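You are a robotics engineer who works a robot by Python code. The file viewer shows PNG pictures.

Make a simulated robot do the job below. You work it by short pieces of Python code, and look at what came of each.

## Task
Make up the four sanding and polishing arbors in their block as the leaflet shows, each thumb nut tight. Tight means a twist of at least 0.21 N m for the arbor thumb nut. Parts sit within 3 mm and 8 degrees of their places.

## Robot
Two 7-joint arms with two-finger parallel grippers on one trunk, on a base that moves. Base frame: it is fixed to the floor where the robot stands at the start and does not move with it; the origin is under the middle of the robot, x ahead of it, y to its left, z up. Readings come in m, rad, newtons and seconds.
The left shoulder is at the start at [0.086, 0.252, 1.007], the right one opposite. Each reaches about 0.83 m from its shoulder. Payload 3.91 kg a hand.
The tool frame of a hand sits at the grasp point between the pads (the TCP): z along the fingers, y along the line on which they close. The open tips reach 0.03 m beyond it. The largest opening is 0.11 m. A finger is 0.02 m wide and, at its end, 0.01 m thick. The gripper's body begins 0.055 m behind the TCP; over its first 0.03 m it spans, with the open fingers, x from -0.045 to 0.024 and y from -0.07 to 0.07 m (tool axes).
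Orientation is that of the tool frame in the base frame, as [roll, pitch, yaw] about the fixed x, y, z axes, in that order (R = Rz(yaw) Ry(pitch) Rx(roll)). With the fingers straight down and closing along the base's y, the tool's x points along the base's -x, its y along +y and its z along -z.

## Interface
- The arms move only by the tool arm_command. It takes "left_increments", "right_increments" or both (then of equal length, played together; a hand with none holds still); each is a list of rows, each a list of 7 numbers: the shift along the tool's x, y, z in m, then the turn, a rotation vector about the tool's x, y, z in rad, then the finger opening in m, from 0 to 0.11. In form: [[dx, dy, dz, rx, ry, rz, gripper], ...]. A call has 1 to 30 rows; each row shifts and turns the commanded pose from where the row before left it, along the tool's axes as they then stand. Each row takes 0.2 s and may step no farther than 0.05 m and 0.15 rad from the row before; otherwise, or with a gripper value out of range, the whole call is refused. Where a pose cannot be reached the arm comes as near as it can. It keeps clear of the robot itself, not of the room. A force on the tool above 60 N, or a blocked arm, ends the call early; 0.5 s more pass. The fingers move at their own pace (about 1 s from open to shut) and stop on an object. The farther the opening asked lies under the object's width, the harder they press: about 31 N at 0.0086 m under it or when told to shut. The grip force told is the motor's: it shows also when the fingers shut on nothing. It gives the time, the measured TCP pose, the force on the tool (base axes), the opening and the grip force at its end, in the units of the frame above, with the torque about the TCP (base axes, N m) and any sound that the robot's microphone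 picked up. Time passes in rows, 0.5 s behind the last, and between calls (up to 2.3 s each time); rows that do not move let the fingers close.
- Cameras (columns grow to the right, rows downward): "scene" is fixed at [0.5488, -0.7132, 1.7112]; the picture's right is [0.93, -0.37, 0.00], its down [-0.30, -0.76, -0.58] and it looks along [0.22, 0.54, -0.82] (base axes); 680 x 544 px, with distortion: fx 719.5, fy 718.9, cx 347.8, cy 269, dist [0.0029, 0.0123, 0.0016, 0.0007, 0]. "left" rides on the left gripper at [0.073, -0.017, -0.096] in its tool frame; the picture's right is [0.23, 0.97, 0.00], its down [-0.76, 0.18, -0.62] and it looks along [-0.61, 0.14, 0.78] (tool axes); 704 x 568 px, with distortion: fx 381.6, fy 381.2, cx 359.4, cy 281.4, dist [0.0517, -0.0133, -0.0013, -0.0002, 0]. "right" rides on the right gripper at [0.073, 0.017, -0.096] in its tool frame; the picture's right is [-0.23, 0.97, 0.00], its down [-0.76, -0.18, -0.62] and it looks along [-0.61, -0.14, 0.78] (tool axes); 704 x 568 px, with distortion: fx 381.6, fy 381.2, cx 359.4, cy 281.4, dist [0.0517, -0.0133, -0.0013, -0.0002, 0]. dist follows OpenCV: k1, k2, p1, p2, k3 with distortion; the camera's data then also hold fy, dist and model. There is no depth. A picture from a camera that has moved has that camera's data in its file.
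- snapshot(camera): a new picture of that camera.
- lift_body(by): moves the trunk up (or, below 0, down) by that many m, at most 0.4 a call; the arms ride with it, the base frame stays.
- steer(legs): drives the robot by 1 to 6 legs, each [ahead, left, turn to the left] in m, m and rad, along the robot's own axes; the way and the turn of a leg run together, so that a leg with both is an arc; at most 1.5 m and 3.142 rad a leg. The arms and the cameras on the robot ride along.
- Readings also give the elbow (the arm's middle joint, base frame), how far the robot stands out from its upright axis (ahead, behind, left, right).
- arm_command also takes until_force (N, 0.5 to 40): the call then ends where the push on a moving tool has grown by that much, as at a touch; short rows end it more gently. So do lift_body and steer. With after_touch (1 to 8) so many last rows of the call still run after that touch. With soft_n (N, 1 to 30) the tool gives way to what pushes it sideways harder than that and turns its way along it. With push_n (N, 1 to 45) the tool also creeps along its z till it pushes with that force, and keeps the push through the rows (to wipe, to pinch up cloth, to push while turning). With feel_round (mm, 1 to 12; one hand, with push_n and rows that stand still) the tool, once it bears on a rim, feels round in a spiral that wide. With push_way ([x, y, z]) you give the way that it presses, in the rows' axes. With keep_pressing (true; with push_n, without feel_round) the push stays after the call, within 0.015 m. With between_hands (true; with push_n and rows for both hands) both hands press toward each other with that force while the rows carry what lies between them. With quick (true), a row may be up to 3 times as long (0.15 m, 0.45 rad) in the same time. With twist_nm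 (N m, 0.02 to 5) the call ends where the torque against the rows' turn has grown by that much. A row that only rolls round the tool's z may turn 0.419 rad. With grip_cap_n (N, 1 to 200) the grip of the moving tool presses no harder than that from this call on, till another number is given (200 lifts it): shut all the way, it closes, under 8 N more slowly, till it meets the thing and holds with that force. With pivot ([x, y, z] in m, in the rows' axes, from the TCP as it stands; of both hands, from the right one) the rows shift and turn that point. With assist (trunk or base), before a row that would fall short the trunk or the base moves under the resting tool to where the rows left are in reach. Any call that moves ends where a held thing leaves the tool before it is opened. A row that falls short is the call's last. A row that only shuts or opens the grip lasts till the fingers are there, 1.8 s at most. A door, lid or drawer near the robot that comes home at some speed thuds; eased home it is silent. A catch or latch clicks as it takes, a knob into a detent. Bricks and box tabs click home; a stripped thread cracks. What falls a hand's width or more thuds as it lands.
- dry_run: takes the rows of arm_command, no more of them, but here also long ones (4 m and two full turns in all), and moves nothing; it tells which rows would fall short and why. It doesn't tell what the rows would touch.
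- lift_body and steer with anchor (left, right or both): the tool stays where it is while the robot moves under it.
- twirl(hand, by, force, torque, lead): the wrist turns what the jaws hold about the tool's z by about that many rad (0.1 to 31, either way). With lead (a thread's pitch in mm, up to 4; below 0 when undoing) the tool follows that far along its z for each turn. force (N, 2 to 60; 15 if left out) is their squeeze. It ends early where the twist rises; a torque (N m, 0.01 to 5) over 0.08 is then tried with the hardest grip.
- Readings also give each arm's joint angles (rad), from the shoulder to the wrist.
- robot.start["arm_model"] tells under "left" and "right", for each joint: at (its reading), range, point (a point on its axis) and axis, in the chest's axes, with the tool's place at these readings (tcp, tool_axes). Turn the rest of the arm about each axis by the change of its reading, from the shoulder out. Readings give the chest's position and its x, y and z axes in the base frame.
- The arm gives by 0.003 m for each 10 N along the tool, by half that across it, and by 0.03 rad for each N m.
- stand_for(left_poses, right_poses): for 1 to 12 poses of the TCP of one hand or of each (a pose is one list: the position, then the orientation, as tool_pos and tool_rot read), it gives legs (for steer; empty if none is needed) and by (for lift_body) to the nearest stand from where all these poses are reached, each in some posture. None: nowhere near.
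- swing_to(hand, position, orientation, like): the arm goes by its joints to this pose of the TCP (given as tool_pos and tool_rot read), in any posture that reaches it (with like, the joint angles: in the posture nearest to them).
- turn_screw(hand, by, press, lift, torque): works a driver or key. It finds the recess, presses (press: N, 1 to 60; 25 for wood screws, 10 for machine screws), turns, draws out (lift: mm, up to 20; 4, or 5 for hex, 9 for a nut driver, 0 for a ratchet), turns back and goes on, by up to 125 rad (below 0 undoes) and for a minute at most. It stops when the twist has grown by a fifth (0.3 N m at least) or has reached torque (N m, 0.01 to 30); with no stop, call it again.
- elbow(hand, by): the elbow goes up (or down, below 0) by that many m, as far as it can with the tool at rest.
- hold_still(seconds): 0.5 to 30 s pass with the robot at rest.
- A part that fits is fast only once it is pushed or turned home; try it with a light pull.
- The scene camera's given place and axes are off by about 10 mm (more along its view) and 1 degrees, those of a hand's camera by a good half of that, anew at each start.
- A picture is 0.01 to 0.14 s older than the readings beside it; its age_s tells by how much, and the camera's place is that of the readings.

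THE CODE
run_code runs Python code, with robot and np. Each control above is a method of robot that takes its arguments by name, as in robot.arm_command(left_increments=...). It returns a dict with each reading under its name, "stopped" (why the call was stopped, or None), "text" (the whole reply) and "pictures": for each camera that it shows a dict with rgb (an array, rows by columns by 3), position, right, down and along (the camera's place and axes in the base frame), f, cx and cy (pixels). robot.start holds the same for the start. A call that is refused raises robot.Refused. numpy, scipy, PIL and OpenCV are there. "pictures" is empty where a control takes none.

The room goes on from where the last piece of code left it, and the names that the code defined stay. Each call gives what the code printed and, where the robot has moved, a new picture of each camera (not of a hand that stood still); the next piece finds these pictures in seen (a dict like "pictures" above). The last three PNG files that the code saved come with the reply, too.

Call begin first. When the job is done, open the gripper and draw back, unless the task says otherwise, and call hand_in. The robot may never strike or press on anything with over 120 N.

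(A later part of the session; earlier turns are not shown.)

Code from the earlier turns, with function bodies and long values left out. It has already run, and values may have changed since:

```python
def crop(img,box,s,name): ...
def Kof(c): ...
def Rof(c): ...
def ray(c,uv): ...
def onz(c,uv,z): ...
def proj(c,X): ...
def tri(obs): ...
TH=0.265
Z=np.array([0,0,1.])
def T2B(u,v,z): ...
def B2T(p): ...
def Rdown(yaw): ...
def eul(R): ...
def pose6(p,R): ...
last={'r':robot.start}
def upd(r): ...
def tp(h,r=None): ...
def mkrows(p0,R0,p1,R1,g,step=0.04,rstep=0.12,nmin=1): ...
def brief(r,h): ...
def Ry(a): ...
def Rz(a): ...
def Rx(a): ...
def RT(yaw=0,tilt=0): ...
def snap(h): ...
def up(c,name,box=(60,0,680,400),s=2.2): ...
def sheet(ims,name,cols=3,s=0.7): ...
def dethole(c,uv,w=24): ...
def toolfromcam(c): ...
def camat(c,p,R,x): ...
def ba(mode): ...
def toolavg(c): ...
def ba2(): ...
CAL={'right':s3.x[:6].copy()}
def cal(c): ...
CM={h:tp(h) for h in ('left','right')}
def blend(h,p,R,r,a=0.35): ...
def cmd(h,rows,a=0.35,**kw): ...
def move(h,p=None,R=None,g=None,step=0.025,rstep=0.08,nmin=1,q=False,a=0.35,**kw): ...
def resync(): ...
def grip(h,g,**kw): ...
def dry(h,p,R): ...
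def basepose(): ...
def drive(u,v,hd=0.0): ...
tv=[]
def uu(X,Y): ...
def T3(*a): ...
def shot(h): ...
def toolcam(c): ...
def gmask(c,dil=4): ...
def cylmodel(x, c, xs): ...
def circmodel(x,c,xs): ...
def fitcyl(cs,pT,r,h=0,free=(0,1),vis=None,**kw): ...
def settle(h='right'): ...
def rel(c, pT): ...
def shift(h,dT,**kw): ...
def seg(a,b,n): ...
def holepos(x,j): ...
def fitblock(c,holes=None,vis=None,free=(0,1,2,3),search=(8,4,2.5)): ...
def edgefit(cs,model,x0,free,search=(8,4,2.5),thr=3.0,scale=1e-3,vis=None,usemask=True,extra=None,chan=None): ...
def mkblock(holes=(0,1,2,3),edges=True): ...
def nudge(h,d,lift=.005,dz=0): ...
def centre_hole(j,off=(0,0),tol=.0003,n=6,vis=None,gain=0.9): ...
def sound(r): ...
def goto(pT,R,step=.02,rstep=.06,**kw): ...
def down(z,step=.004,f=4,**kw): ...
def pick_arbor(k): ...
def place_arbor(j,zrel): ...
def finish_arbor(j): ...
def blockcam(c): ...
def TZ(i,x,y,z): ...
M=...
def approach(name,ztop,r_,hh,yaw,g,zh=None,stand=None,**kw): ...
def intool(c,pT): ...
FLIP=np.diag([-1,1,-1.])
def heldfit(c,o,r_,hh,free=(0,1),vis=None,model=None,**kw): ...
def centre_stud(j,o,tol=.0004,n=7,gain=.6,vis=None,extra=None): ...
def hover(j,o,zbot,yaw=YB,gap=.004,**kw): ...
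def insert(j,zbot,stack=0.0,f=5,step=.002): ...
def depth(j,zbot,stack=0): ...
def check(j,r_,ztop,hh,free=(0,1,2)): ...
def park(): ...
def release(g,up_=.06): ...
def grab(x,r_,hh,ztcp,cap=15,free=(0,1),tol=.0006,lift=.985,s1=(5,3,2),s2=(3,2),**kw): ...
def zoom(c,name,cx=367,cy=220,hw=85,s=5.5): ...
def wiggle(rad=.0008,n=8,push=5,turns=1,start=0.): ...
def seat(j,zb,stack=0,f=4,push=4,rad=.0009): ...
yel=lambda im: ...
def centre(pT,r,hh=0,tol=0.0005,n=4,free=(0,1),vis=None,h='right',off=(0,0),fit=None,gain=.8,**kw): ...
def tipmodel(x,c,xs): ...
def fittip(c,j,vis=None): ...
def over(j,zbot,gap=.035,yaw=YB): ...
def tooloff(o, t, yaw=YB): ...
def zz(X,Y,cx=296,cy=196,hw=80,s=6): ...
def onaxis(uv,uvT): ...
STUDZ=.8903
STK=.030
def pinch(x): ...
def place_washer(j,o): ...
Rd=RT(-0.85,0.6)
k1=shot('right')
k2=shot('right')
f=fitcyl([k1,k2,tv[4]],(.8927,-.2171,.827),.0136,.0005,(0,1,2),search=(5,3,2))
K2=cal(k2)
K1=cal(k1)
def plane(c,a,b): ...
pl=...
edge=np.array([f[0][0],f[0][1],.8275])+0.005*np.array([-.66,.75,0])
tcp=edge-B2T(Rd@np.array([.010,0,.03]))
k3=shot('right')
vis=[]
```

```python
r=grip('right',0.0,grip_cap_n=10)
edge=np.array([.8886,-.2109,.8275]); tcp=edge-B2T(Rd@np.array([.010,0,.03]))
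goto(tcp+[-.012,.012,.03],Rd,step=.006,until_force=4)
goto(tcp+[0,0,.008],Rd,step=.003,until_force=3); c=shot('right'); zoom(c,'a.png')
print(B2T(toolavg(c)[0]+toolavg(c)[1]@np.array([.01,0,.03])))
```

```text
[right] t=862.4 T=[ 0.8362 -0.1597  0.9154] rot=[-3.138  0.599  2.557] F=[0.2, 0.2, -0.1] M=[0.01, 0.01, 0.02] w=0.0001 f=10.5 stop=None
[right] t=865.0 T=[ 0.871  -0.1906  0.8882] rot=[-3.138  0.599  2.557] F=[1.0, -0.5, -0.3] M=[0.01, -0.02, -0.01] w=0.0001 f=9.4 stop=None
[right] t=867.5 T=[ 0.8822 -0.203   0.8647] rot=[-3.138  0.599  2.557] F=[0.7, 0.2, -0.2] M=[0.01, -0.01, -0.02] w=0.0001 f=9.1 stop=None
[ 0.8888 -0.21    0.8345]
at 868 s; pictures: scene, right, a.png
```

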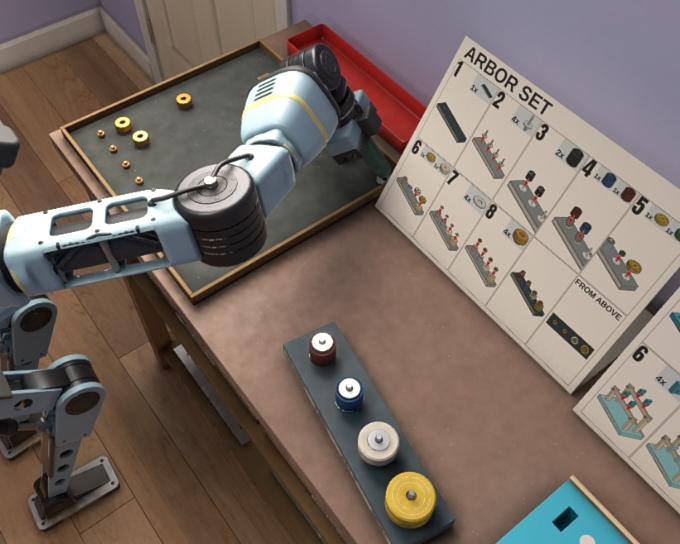

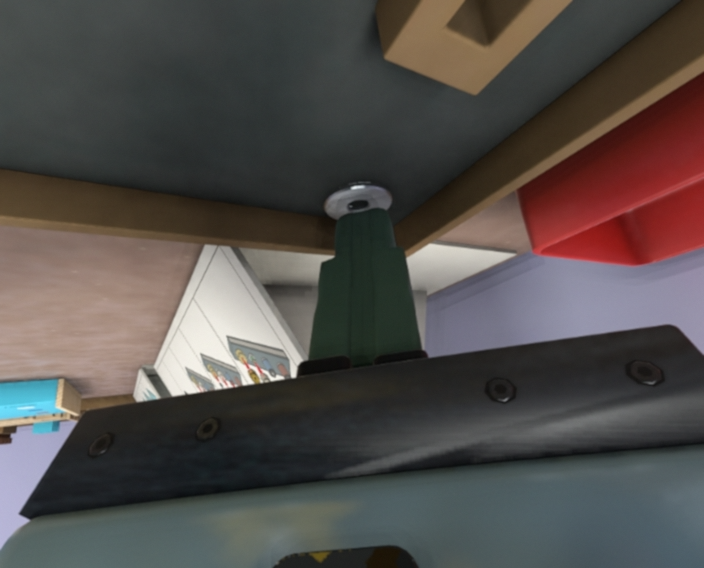

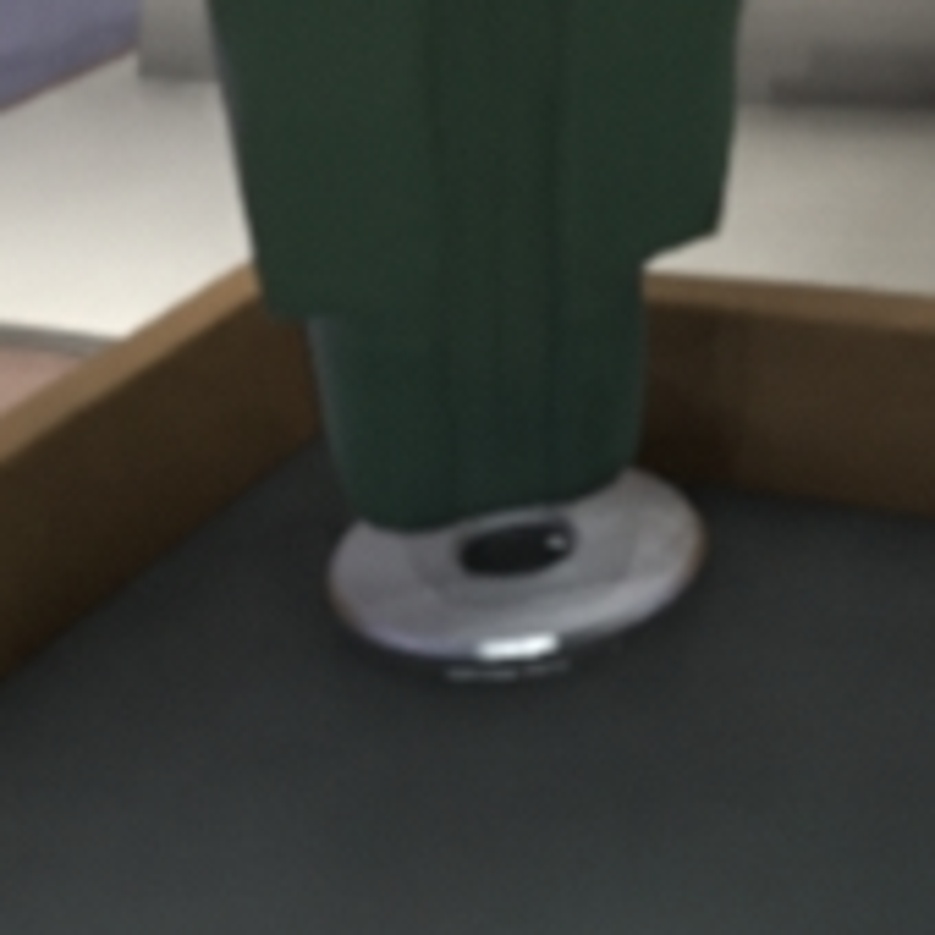

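```python
r=shift('right',(-.0008,-.0008,-.014),step=.001,until_force=2.5); c=shot('right'); zoom(c,'a.png')
print(B2T(toolavg(c)[0]+toolavg(c)[1]@np.array([.01,0,.03])))
def drag(dT,n,push=4):
    R=CM['right'][1]; st=R.T@T2B(*dT)/n; dn=R.T@np.array([0,0,-1.])
    rows=[[0,0,0,0,0,0,0.0]]*3+[[float(v) for v in st]+[0,0,0,0.0]]*n
    r=cmd('right',rows,push_n=push,push_way=[float(v) for v in dn]); brief(r,'right'); sound(r); return r
r=drag((-.016,.012,0),8); c=shot('right'); zoom(c,'b.png')
```

```text
[right] t=870.0 T=[ 0.8826 -0.2043  0.8593] rot=[-3.138  0.599  2.557] F=[0.5, 0.6, 0.4] M=[0.02, 0.0, 0.01] w=0.0001 f=10.3 stop=stopped in row 10 (right hand): the force on the tool changed by as much as was asked; the commanded pose now lies on the row's line, as far along as the tool got
[ 0.8877 -0.2109  0.828 ]
[right] t=872.8 T=[ 0.8666 -0.1936  0.8593] rot=[-3.14   0.602  2.556] F=[1.2, -1.1, 1.6] M=[-0.02, -0.04, -0.05] w=0.0001 f=10.2 stop=None
at 873 s; pictures: scene, right, a.png, b.png
```

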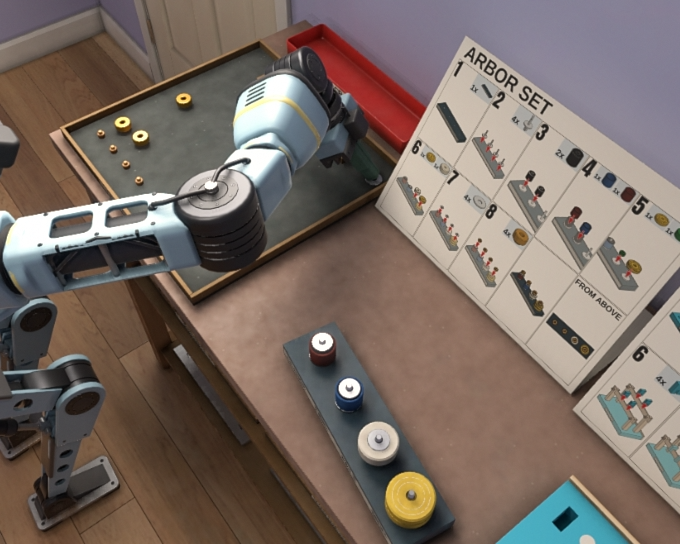

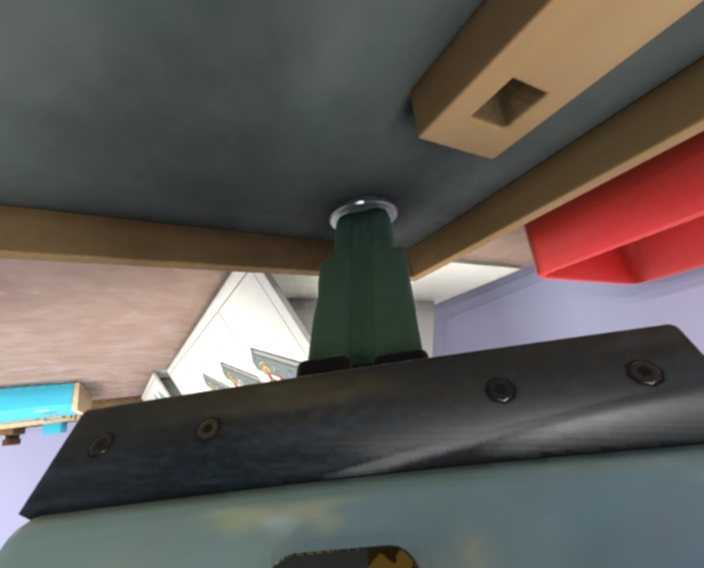

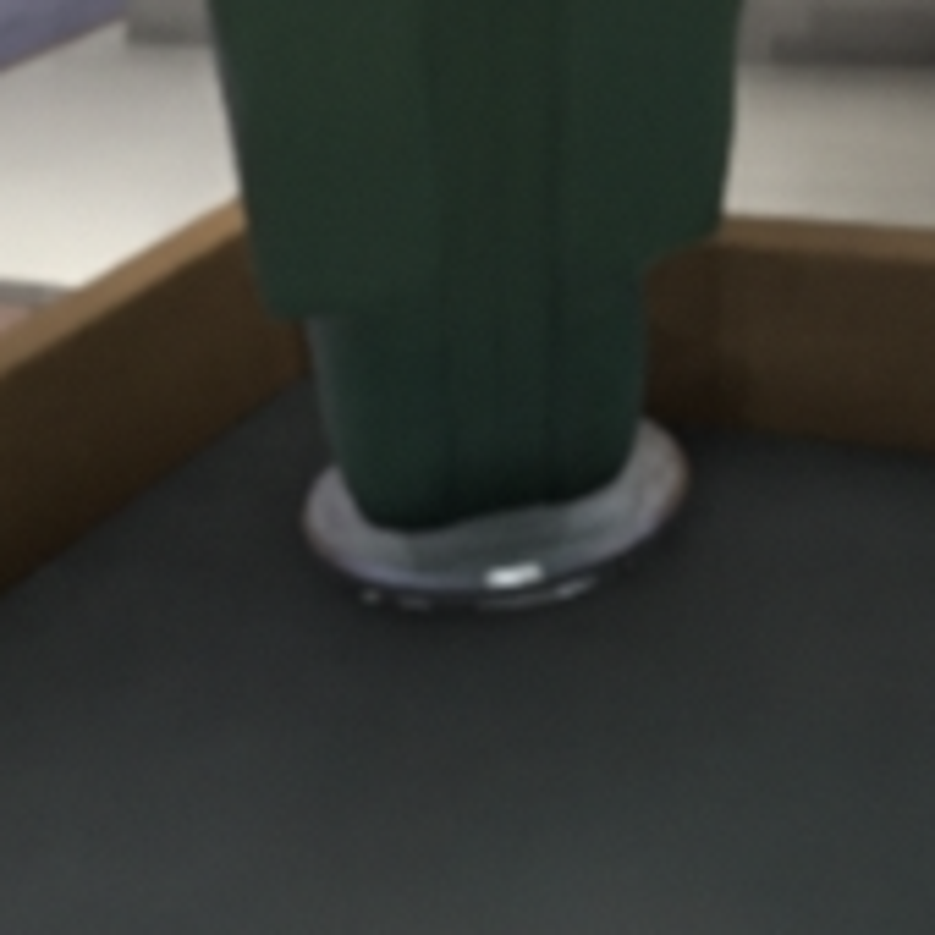

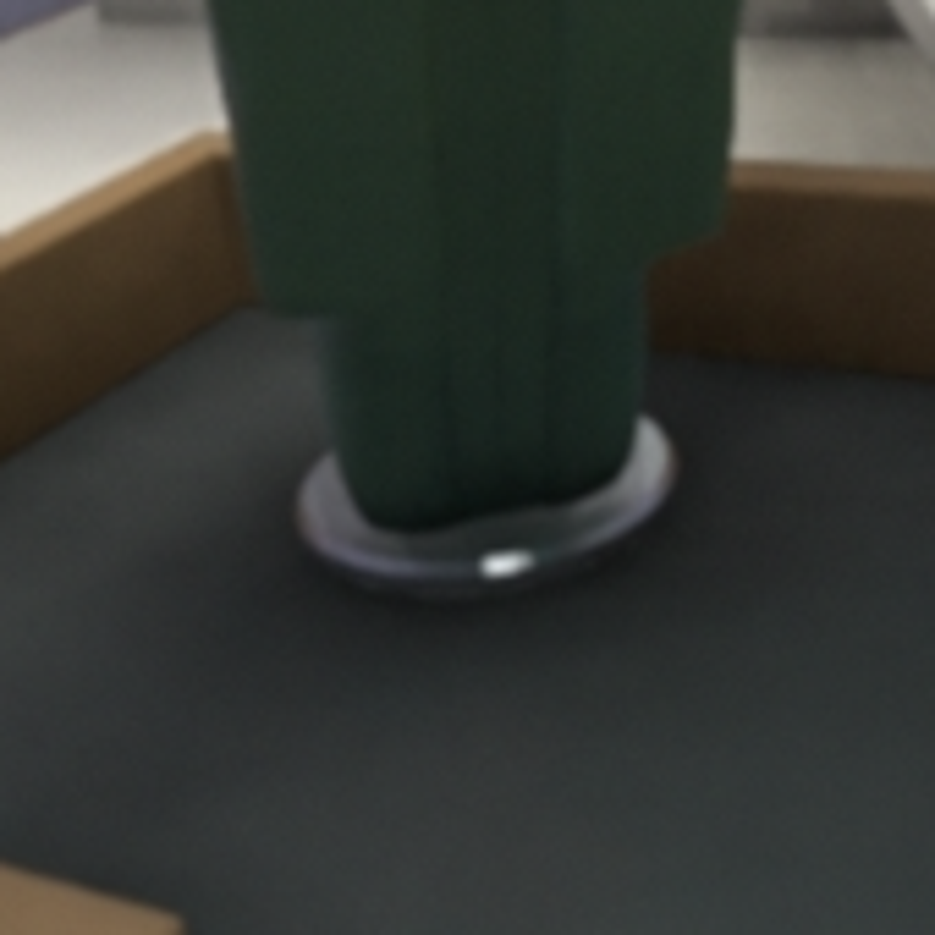

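```python
r=drag((-.045,.008,0),15); zoom(shot('right'),'a.png',s=3)
r=drag((-.035,.025,0),14); c=shot('right'); zoom(c,'b.png',s=3)
r=shift('right',(0,0,.04),step=.005)
c=shot('right'); 
```

```text
[right] t=876.9 T=[ 0.8203 -0.1844  0.8572] rot=[3.14  0.604 2.556] F=[0.4, 1.0, 2.6] M=[0.0, -0.07, -0.02] w=0.0001 f=9.1 stop=None
[right] t=880.6 T=[ 0.7857 -0.1598  0.8567] rot=[3.14  0.607 2.556] F=[4.4, -1.0, 4.7] M=[-0.1, -0.3, 0.03] w=0.0001 f=10.1 stop=None
[right] t=882.7 T=[ 0.7836 -0.1589  0.8953] rot=[-3.14   0.6    2.557] F=[0.1, 0.7, -0.2] M=[-0.02, -0.02, -0.06] w=0.0001 f=10.1 stop=None
at 883 s; pictures: scene, right, a.png, b.png
```

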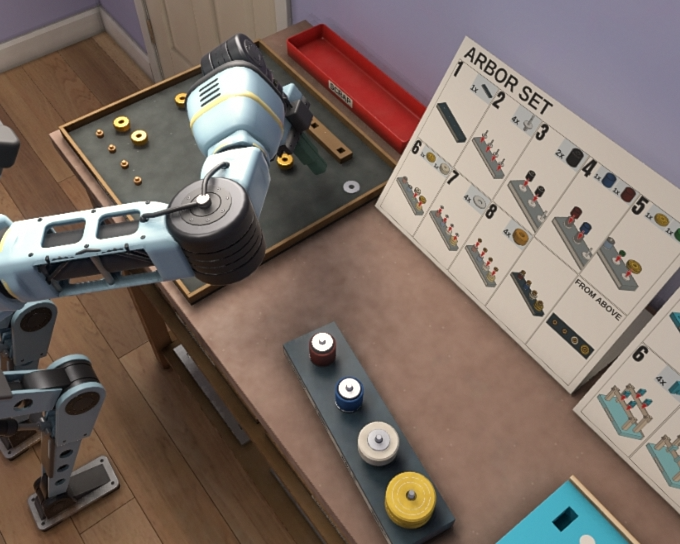

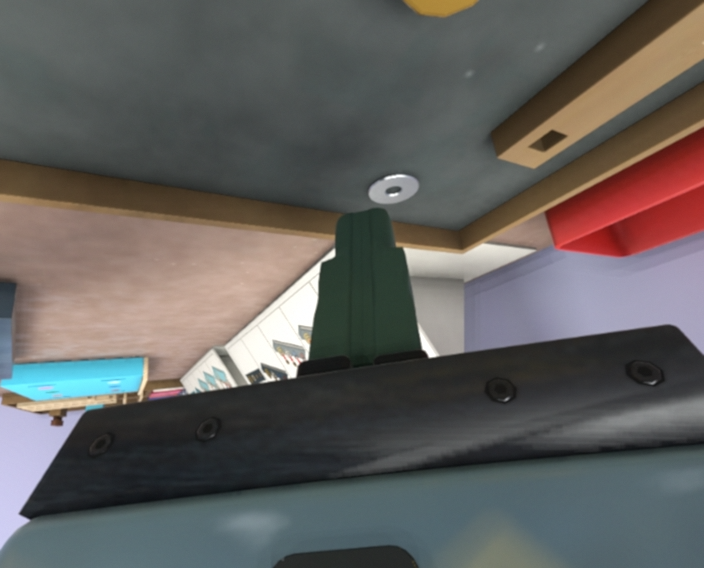

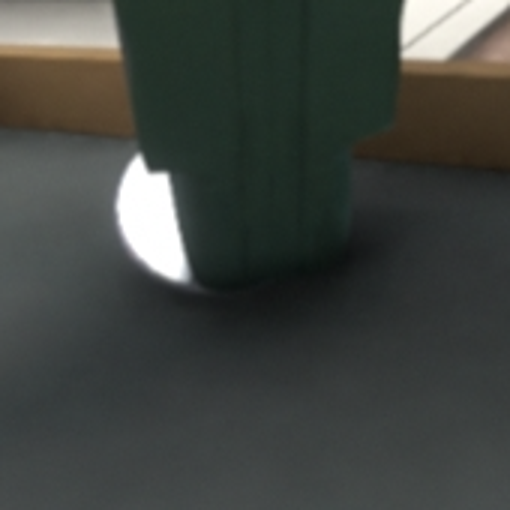

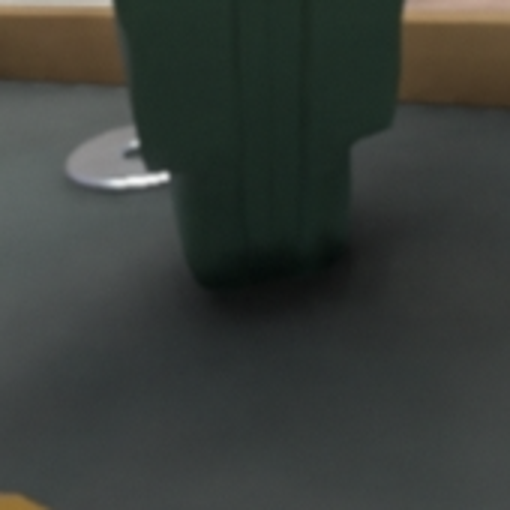

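```python
p=B2T(onz(cal(c),(394,189),.8272)); print(p); M['wD']=(p[0],p[1],.0135)
goto((.78,-.15,.94),Rd,step=.01,q=True)
r=grip('right',.04)
goto((.80,-.16,.95),RT(-.8,0),q=True,rstep=.05)
goto((p[0],p[1],.89),RT(-.8,0),step=.008,until_force=4)
vis=[]; x,d,c=centre(p,.0136,.0005,vis=vis,search=(8,4,2),tol=.001,n=3); sheet(vis[-1:],'a.png',cols=1,s=.8)
print(B2T(np.array(last['r']['right_elbow'])))
```

```text
[ 0.837  -0.1988  0.8272]
[right] t=884.8 T=[ 0.7792 -0.1505  0.9404] rot=[-3.14   0.6    2.557] F=[0.2, -0.2, 0.6] M=[0.04, 0.02, 0.04] w=0.0401 f=0.1 stop=None
[right] t=891.4 T=[ 0.8368 -0.199   0.8905] rot=[ 3.138 -0.001  2.611] F=[-0.1, -0.1, -1.9] M=[-0.02, 0.03, 0.0] w=0.0401 f=0.1 stop=None
  seen [ 0.8359 -0.1979  0.8272  0.0136] 0.23 72 rel mm [ -1.46   1.93 -62.91]
  seen [ 0.8368 -0.1979  0.8272  0.0136] 0.22 72 rel mm [  0.38   0.51 -61.63]
[ 0.5522 -0.3173  1.0397]
at 893 s; pictures: scene, right, a.png
```

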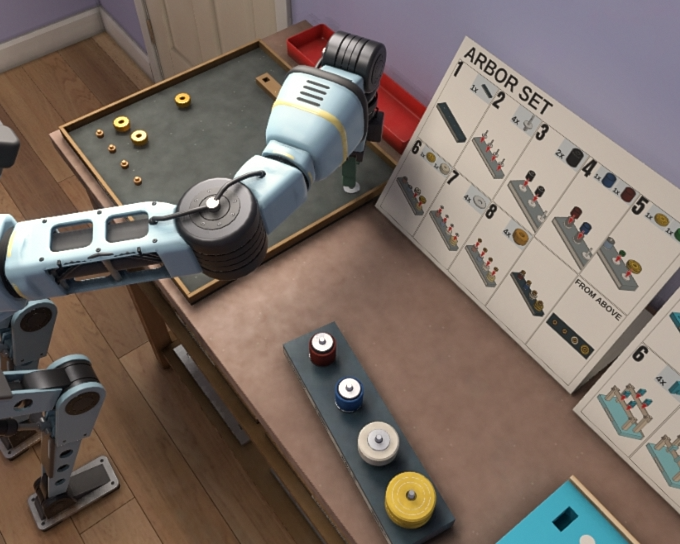

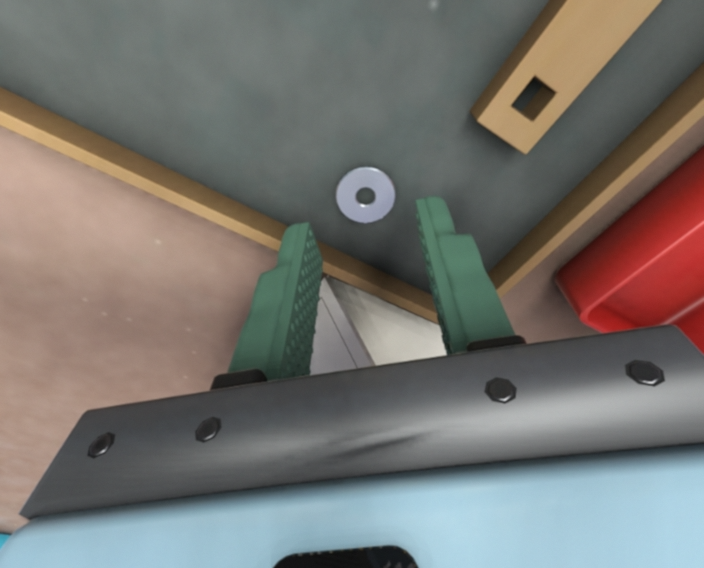

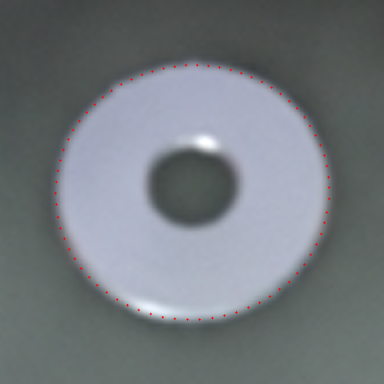

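```python
goto((x[0],x[1],.885),RT(-1.1,0),rstep=.04,q=True)
o=pinch(x)
goto((.78,-.17,.93),RT(-1.1,0),step=.008,q=True)
gap=place_washer(3,o)
```

```text
[right] t=896.5 T=[ 0.8377 -0.1979  0.861 ] rot=[ 3.137 -0.001  2.307] F=[0.3, 0.0, 1.1] M=[0.03, 0.0, -0.04] w=0.0401 f=0.0 stop=None
  seen [ 0.8366 -0.1984  0.8272  0.0136] 0.32 72 rel mm [ -1.43  -0.64 -34.07]
  seen [ 0.8371 -0.1978  0.8272  0.0136] 0.24 72 rel mm [ -0.56  -0.32 -33.09]
[right] t=899.9 T=[ 0.8377 -0.1977  0.8556] rot=[ 3.139 -0.001  2.307] F=[-0.1, -0.5, 0.6] M=[-0.02, 0.0, -0.01] w=0.0401 f=0.0 stop=stopped in row 9 (right hand): the force on the tool changed by as much as was asked; the commanded pose now lies on the row's line, as far along as the tool got
[right] t=901.9 T=[ 0.8367 -0.1979  0.8554] rot=[3.141 0.    2.308] F=[-0.2, 0.0, 1.9] M=[0.02, -0.02, -0.01] w=0.0263 f=8.9 stop=None
[right] t=903.5 T=[ 0.8356 -0.1984  0.8675] rot=[3.139 0.    2.31 ] F=[0.0, 0.1, -0.6] M=[-0.02, -0.06, -0.02] w=0.0263 f=8.6 stop=None
held [ 0.1189  0.3604 28.2   ] 0.65 42
base (array([ 0.1089, -0.4641]), 0.289) None
[right] t=919.6 T=[ 0.5742 -0.661   0.9545] rot=[ 3.14   0.001 -3.026] F=[-0.4, 0.0, -0.3] M=[0.0, 0.02, 0.02] w=0.0263 f=8.7 stop=None
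tip rel. hole mm [-0.68  0.15 41.8 ] (0.18, 40)
[right] t=922.1 T=[ 0.5739 -0.6608  0.9219] rot=[ 3.138  0.001 -3.026] F=[-0.7, -0.7, -0.1] M=[0.02, 0.01, 0.03] w=0.0263 f=9.0 stop=None
  stud [ 0.5743 -0.6624  0.8453] yaw -0.1528 0.11 62 rel mm [ -0.03  -1.32 -76.38]
  stud [ 0.5745 -0.6628  0.8471] yaw -0.1532 0.12 60 rel mm [ -0.04   0.01 -75.93]
[right] t=926.5 T=[ 0.5737 -0.6625  0.9123] rot=[ 3.14   0.001 -3.026] F=[-0.4, -0.7, 0.6] M=[0.03, 0.01, 0.03] w=0.0263 f=9.5 stop=stopped in row 14 (right hand): the force on the tool changed by as much as was asked; the commanded pose now lies on the row's line, as far along as the tool got
rel [  0.2734   0.3274 -64.8263] gap mm 1.1 block moved [ 0.  -1.  -0.1]
[right] t=927.0 T=[ 0.5737 -0.6625  0.9123] rot=[ 3.14   0.001 -3.026] F=[0.4, 0.4, 1.0] M=[0.01, 0.01, 0.0] w=0.0379 f=0.1 stop=None
[right] t=929.0 T=[ 0.5731 -0.6616  0.9512] rot=[ 3.14   0.001 -3.026] F=[-0.5, 0.1, -0.4] M=[0.01, 0.02, 0.03] w=0.0379 f=0.0 stop=None
at 929 s; pictures: scene, right, left, b.png, a.png, c.png
```

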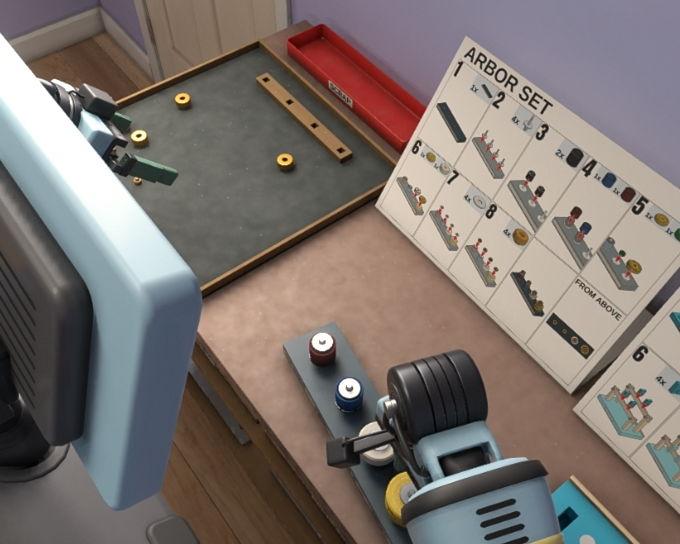

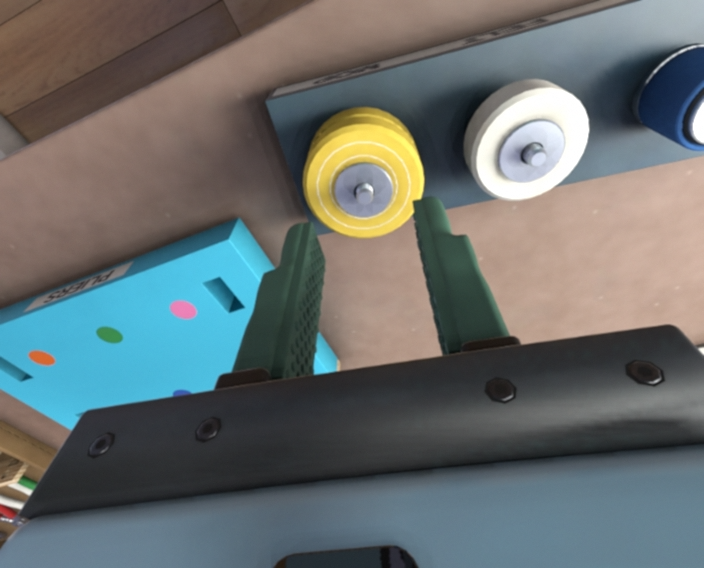

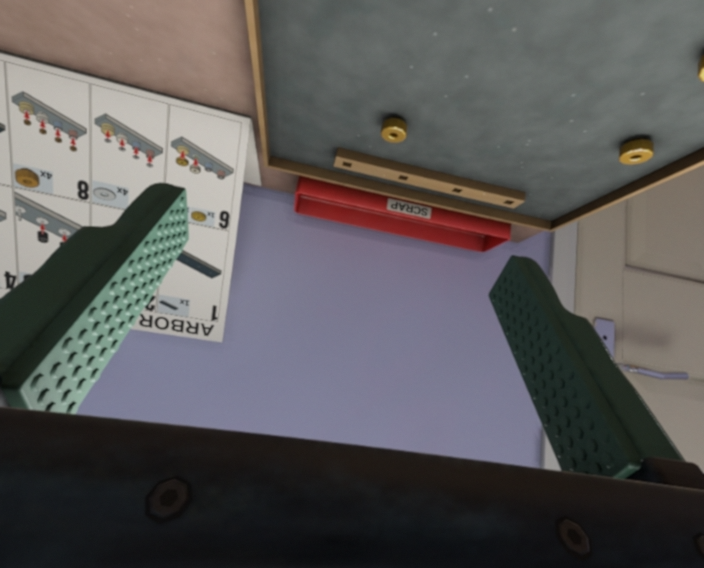

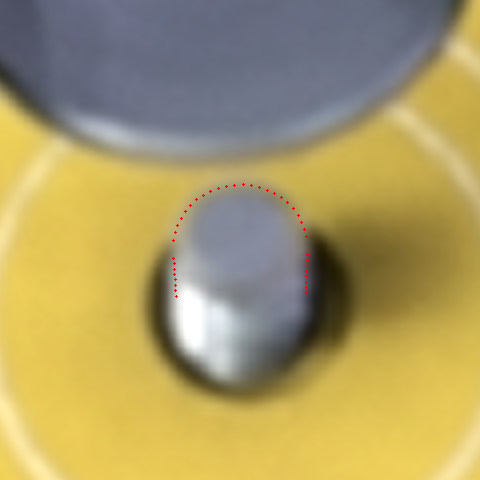

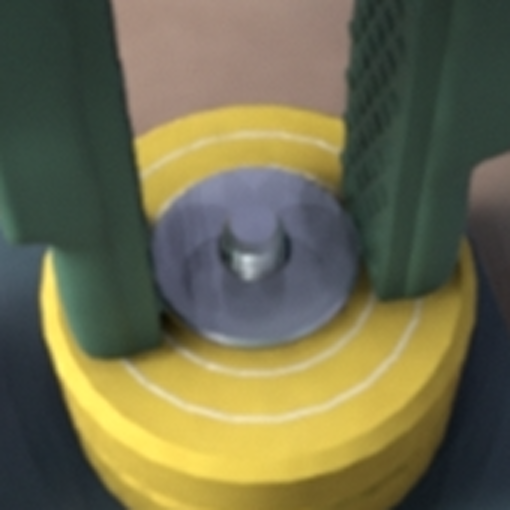

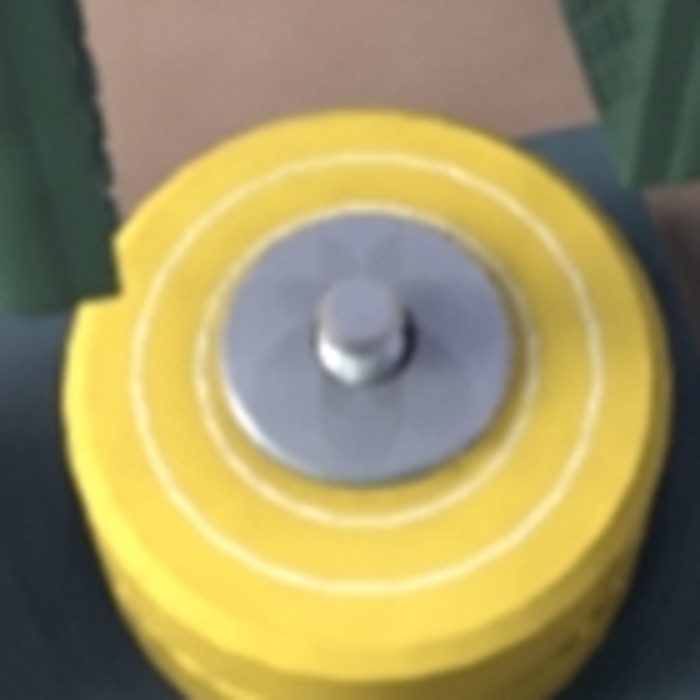

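```python
park(); r=drive(.17,.12)
r=move('right',g=.06,q=True)
goto((.72,-.095,.96),RT(0,.7),q=True)
goto((.74,-.095,.885),RT(0,.8),step=.008,rstep=.03); n1=shot('right')
p=proj(cal(n1),T2B(.776,-.094,.835)); zoom(n1,'a.png',cx=int(p[0]),cy=int(p[1]),hw=60,s=7)
goto((.73,-.095,.95),RT(0,.7),step=.01,q=True)
goto((.76,-.095,.95),RT(0,0),q=True)
goto((.776,-.094,.885),RT(0,0),step=.008); n2=shot('right'); zoom(n2,'b.png',cy=205,hw=60,s=7)
```

```text
base (array([0.1703, 0.1419]), 0.274) None
[right] t=942.0 T=[ 0.7409 -0.0953  0.8849] rot=[ 3.139  0.797 -2.878] F=[-0.4, 0.0, 0.0] M=[-0.03, 0.02, 0.02] w=0.0597 f=0.1 stop=None
[right] t=948.9 T=[ 0.7756 -0.0932  0.883 ] rot=[ 3.14   0.001 -2.873] F=[-0.1, -0.5, 1.0] M=[0.01, 0.0, 0.0] w=0.0597 f=0.2 stop=None
at 949 s; pictures: scene, right, left, a.png, b.png
```

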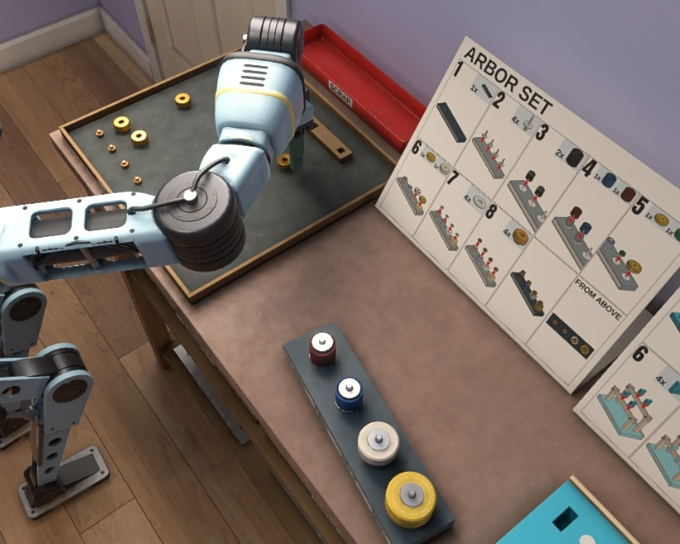

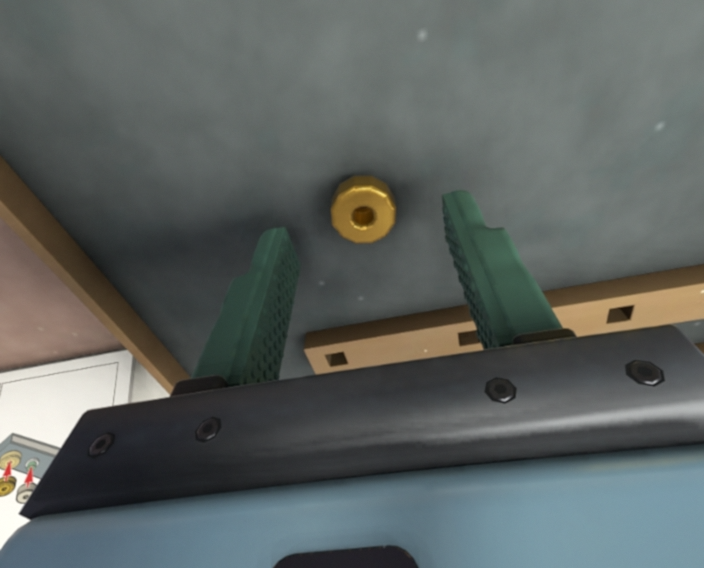

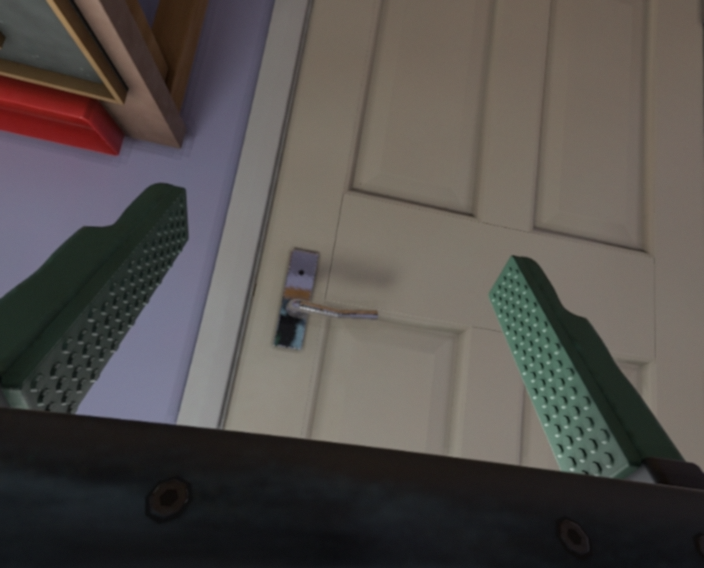

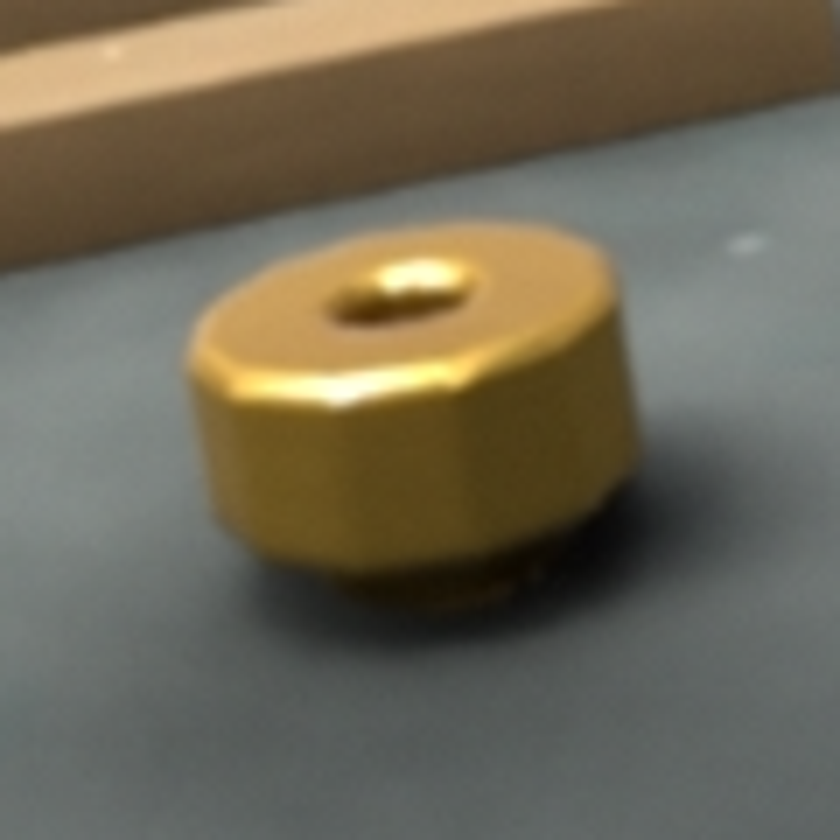

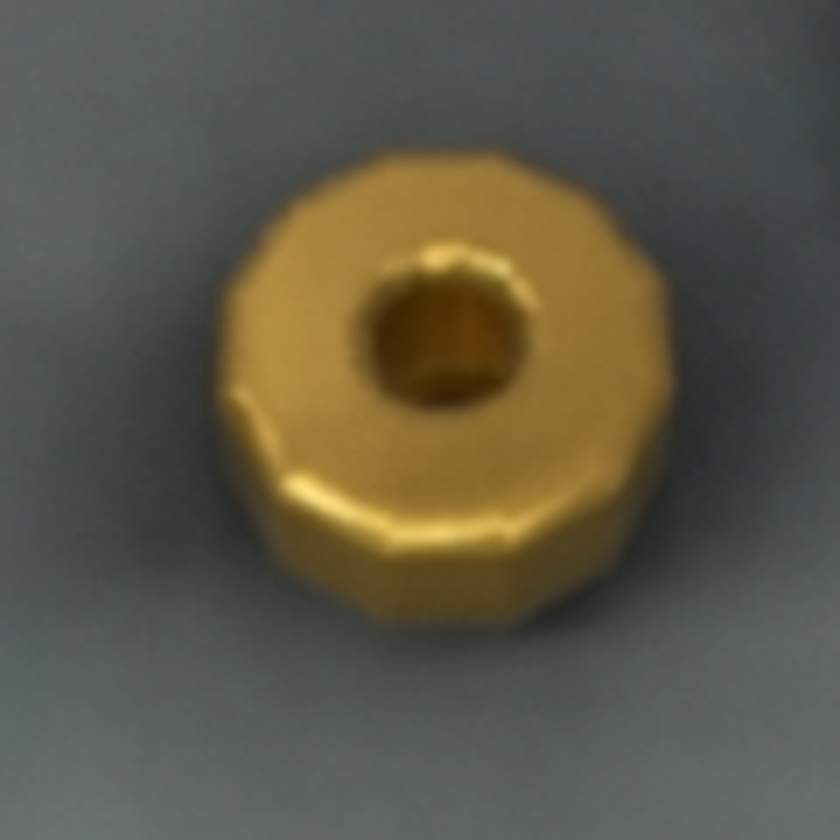

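```python
def nutmodel(x,c,xs):  # x,y,ztop,apothem,height,phase/20
    d=c['position']-xs[:3]; Ps=[];Ts=[]
    for k in range(12):
        a=x[5]*20+k*np.pi/6; a_s=xs[5]*20+k*np.pi/6; n=np.array([np.cos(a),np.sin(a),0]); t=np.array([-np.sin(a),np.cos(a),0])
        near=(np.array([np.cos(a_s),np.sin(a_s),0])@d)>xs[3]
        s=np.linspace(-.7,.7,6)*x[3]*np.tan(np.pi/12)
        Ps.append(x[:3]+n*x[3]+np.outer(s,t)-(Z*x[4] if near else 0)); Ts.append(np.tile(t,(6,1)))
    return np.vstack(Ps),np.vstack(Ts)
def fitnut(cams,X,ap,h,free,vis=None,ph=None,search=(6,3,2),**kw):
    best=None
    for p0 in ([0,np.pi/18,np.pi/9] if ph is None else [ph]):
        x,e,n=edgefit(cams,nutmodel,list(X)+[ap,h,p0/20],free,search=search,**kw)
        if best is None or e<best[1]: best=(x,e,n)
    return edgefit(cams,nutmodel,best[0],free,search=(2,),vis=vis,**kw)
vis=[]
X=onz(cal(n2),(363.5,216),.842)
x,e,n=fitnut([cal(n2)],X-[0,0,.001],.0128,.011,(0,1,3,4,5),vis,chan=yel); print(B2T(x[:3]),x[3:5],x[5]*20-TH,e,n)
x,e,n=fitnut([cal(n2),cal(n1)],x[:3],.0128,.011,(0,1,2,3,4,5),vis,ph=x[5]*20); print(B2T(x[:3]),x[3:5],x[5]*20-TH,e,n)
sheet(vis,'a.png',cols=3,s=1)
```

```text
[ 0.7751 -0.0939  0.841 ] [0.0134 0.0091] -0.200975790537178 0.1330831253850118 72
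[ 0.7742 -0.094   0.8428] [0.0128 0.0111] -0.19831234302036765 0.27505815482563345 142
at 949 s; pictures: a.png
```

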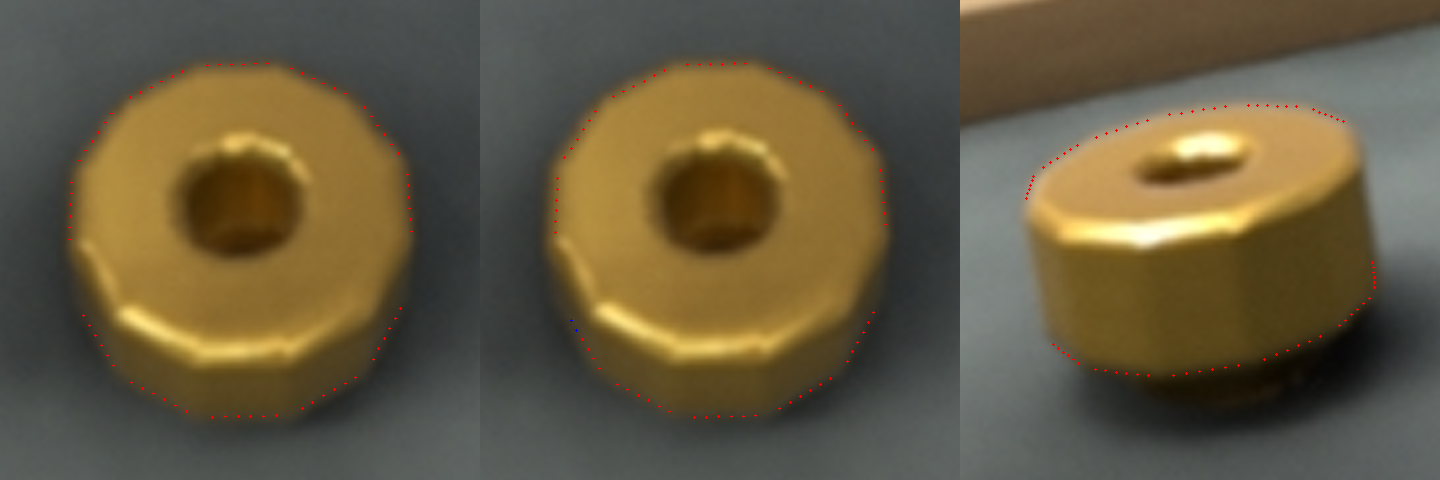

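```python
NUTZ=.842
def fitnutT(cs,pT,r,h,free,vis=None,ph=None,**kw):
    x,e,n=fitnut([cal(c) for c in cs],T2B(*pT),r,h,tuple(free)+(5,),vis,ph=ph,**kw); return np.r_[B2T(x[:3]),x[3:5],x[5]*20],round(e,2),n
def pick_nut(p,yaw0=0.0):
    goto((p[0],p[1],.885),RT(yaw0,0),step=.01,g=.042,q=True)
    c=shot('right'); x,e,n=fitnutT([c],(p[0],p[1],NUTZ),.013,.0105,(0,1),search=(10,5,2),chan=yel); x,e,n=fitnutT([c],x[:3],.013,.0105,(0,1),search=(3,2)); print(x,e,n)
    yaw=yaw0+((x[5]-TH-yaw0+np.pi/12)%(np.pi/6)-np.pi/12); print('yaw',yaw)
    goto((x[0],x[1],.88),RT(yaw,0),rstep=.04,q=True)
    r=down(.8595); assert not r['stopped']
    vis=[]; x,d,c=centre(x,.013,.0105,vis=vis,n=5,tol=.0006,gain=.6,fit=fitnutT,ph=x[5],search=(5,3,2)); o=intool(c,x); print('before',o*1000)
    r=grip('right',0.0,grip_cap_n=18); assert abs(r['right_grip_width']-.0255)<.002
    r=shift('right',(0,0,.02),step=.003,until_force=8); assert not r['stopped']
    c=shot('right'); ct=camat(c,np.zeros(3),FLIP,CAL['right']); o[1]=.0003
    y,e,n=fitnut([ct],FLIP@o,.013,.0105,(0,1,5),vis,ph=0,search=(4,3,2)); o2=FLIP@y[:3]; print('held',o2*1000,y[5]*20,e,n); sheet(vis[-2:],'a.png',cols=2,s=1)
    return o2
o2=pick_nut((.7745,-.094))
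zb=o2[2]+.017
t,c=over(0,zb,gap=.04)
```

```text
[ 0.7756 -0.0943  0.842   0.013   0.0105  0.0505] 0.19 69
yaw -0.21454272724736603
[right] t=953.2 T=[ 0.7747 -0.0938  0.8598] rot=[-3.138 -0.003 -3.09 ] F=[0.2, 0.4, 0.7] M=[0.0, -0.01, 0.0] w=0.0416 f=0.1 stop=None
  seen [ 0.7742 -0.0937  0.842   0.013 ] 0.27 72 rel mm [ -1.09  -0.68 -17.88]
  seen [ 0.775  -0.0939  0.842   0.013 ] 0.28 72 rel mm [  0.03   0.43 -17.78]
before [ 0.0024  0.4866 17.7822]
[right] t=955.2 T=[ 0.7742 -0.094   0.8594] rot=[-3.138 -0.003 -3.09 ] F=[-0.9, -0.5, -0.4] M=[0.0, 0.02, 0.01] w=0.0265 f=17.8 stop=None
[right] t=957.0 T=[ 0.775  -0.0937  0.8788] rot=[-3.138 -0.003 -3.09 ] F=[-0.6, -0.6, -1.0] M=[0.05, -0.02, 0.01] w=0.0264 f=18.3 stop=None
held [-0.1991  0.2205 17.7822] -0.0005696150771287968 0.2753899497171075 42
base (array([ 0.1093, -0.2491]), 0.277) None
[right] t=967.4 T=[ 0.6075 -0.4371  0.9643] rot=[ 3.141 -0.001 -3.027] F=[-0.5, -0.2, -0.1] M=[-0.02, 0.03, 0.0] w=0.0264 f=17.9 stop=None
tip rel. hole mm [-0.4   0.06 41.8 ] (0.35, 40)
at 967 s; pictures: scene, right, left, a.png, b.png
```

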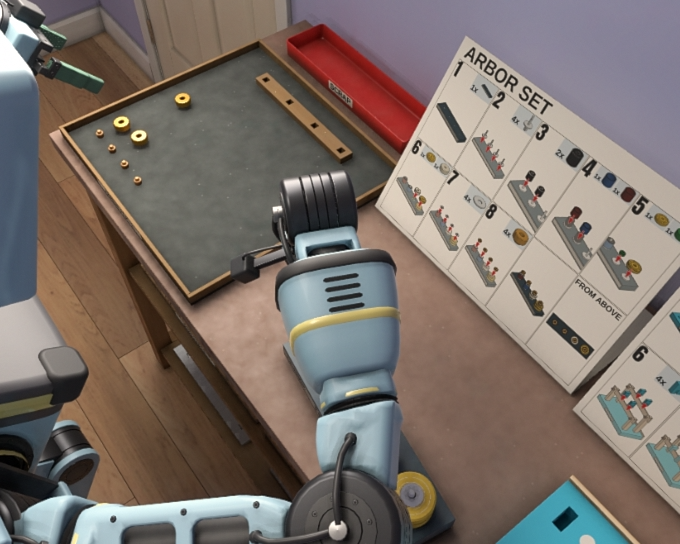

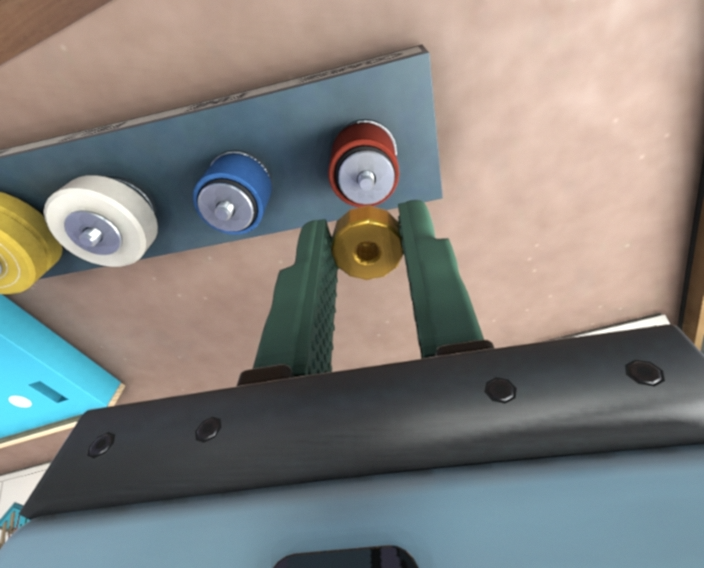

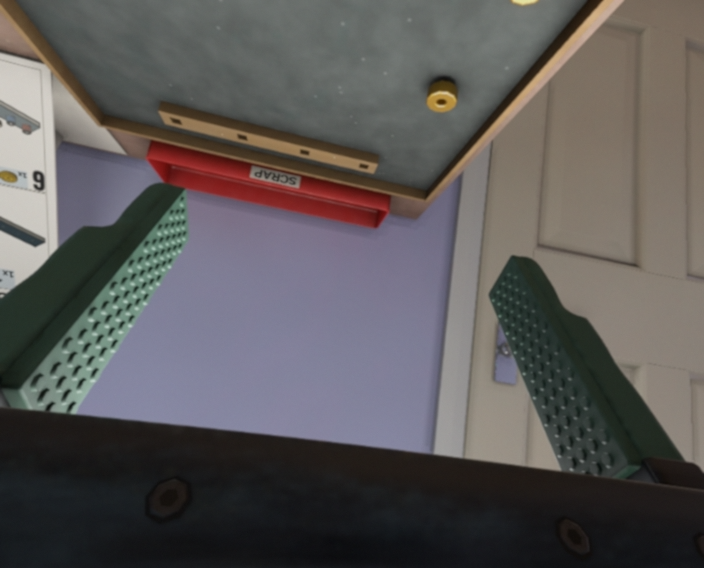

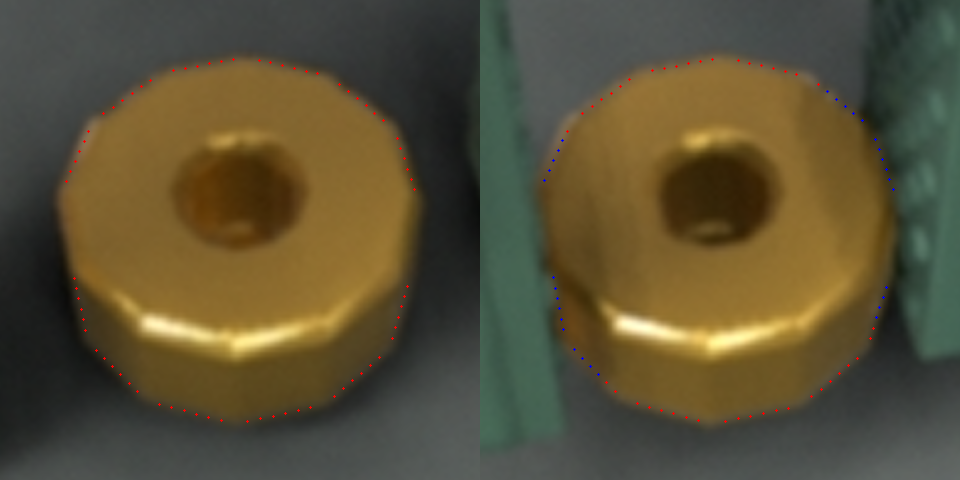

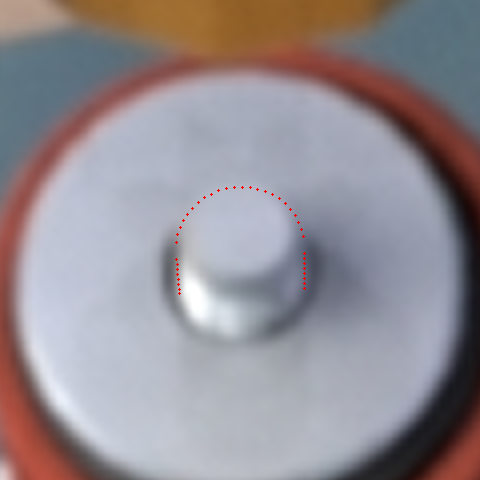

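```python
oo=tooloff([o2[0],.0003,zb],t)
r=down(STUDZ+.003+zb,step=.003); assert not r['stopped']
x,d,c=centre_stud(0,oo,tol=.00035,n=8)
r=down(STUDZ-.006+zb,step=.001,f=3,a=0); gap,c=depth(0,zb,STK+.002); zoom(c,'a.png')
print([l for l in r['text'].split('\n') if 'allow' in l])
```

```text
[right] t=970.4 T=[ 0.6087 -0.4389  0.9294] rot=[ 3.141 -0.001 -3.027] F=[0.1, -0.2, -0.8] M=[-0.02, 0.01, 0.01] w=0.0264 f=17.8 stop=None
  stud [ 0.6081 -0.4369  0.8465] yaw -0.1511 0.08 86 rel mm [ -1.5    1.72 -81.71]
  stud [ 0.6076 -0.4372  0.8452] yaw -0.1527 0.1 85 rel mm [  0.09  -0.04 -82.66]
[right] t=974.5 T=[ 0.6073 -0.436   0.9239] rot=[-3.141  0.001 -3.027] F=[0.0, -0.8, 1.1] M=[-0.05, 0.01, -0.03] w=0.0264 f=17.8 stop=stopped in row 10 (right hand): the force on the tool changed by as much as was asked; the commanded pose now lies on the row's line, as far along as the tool got
rel [  0.9641  -0.1995 -75.336 ] gap mm 4.9 block moved [-0.5  0.6  0.8]
["right joints allow a turn about the tool's z of: [4.887, -1.047]"]
at 974 s; pictures: scene, right, a.png
```

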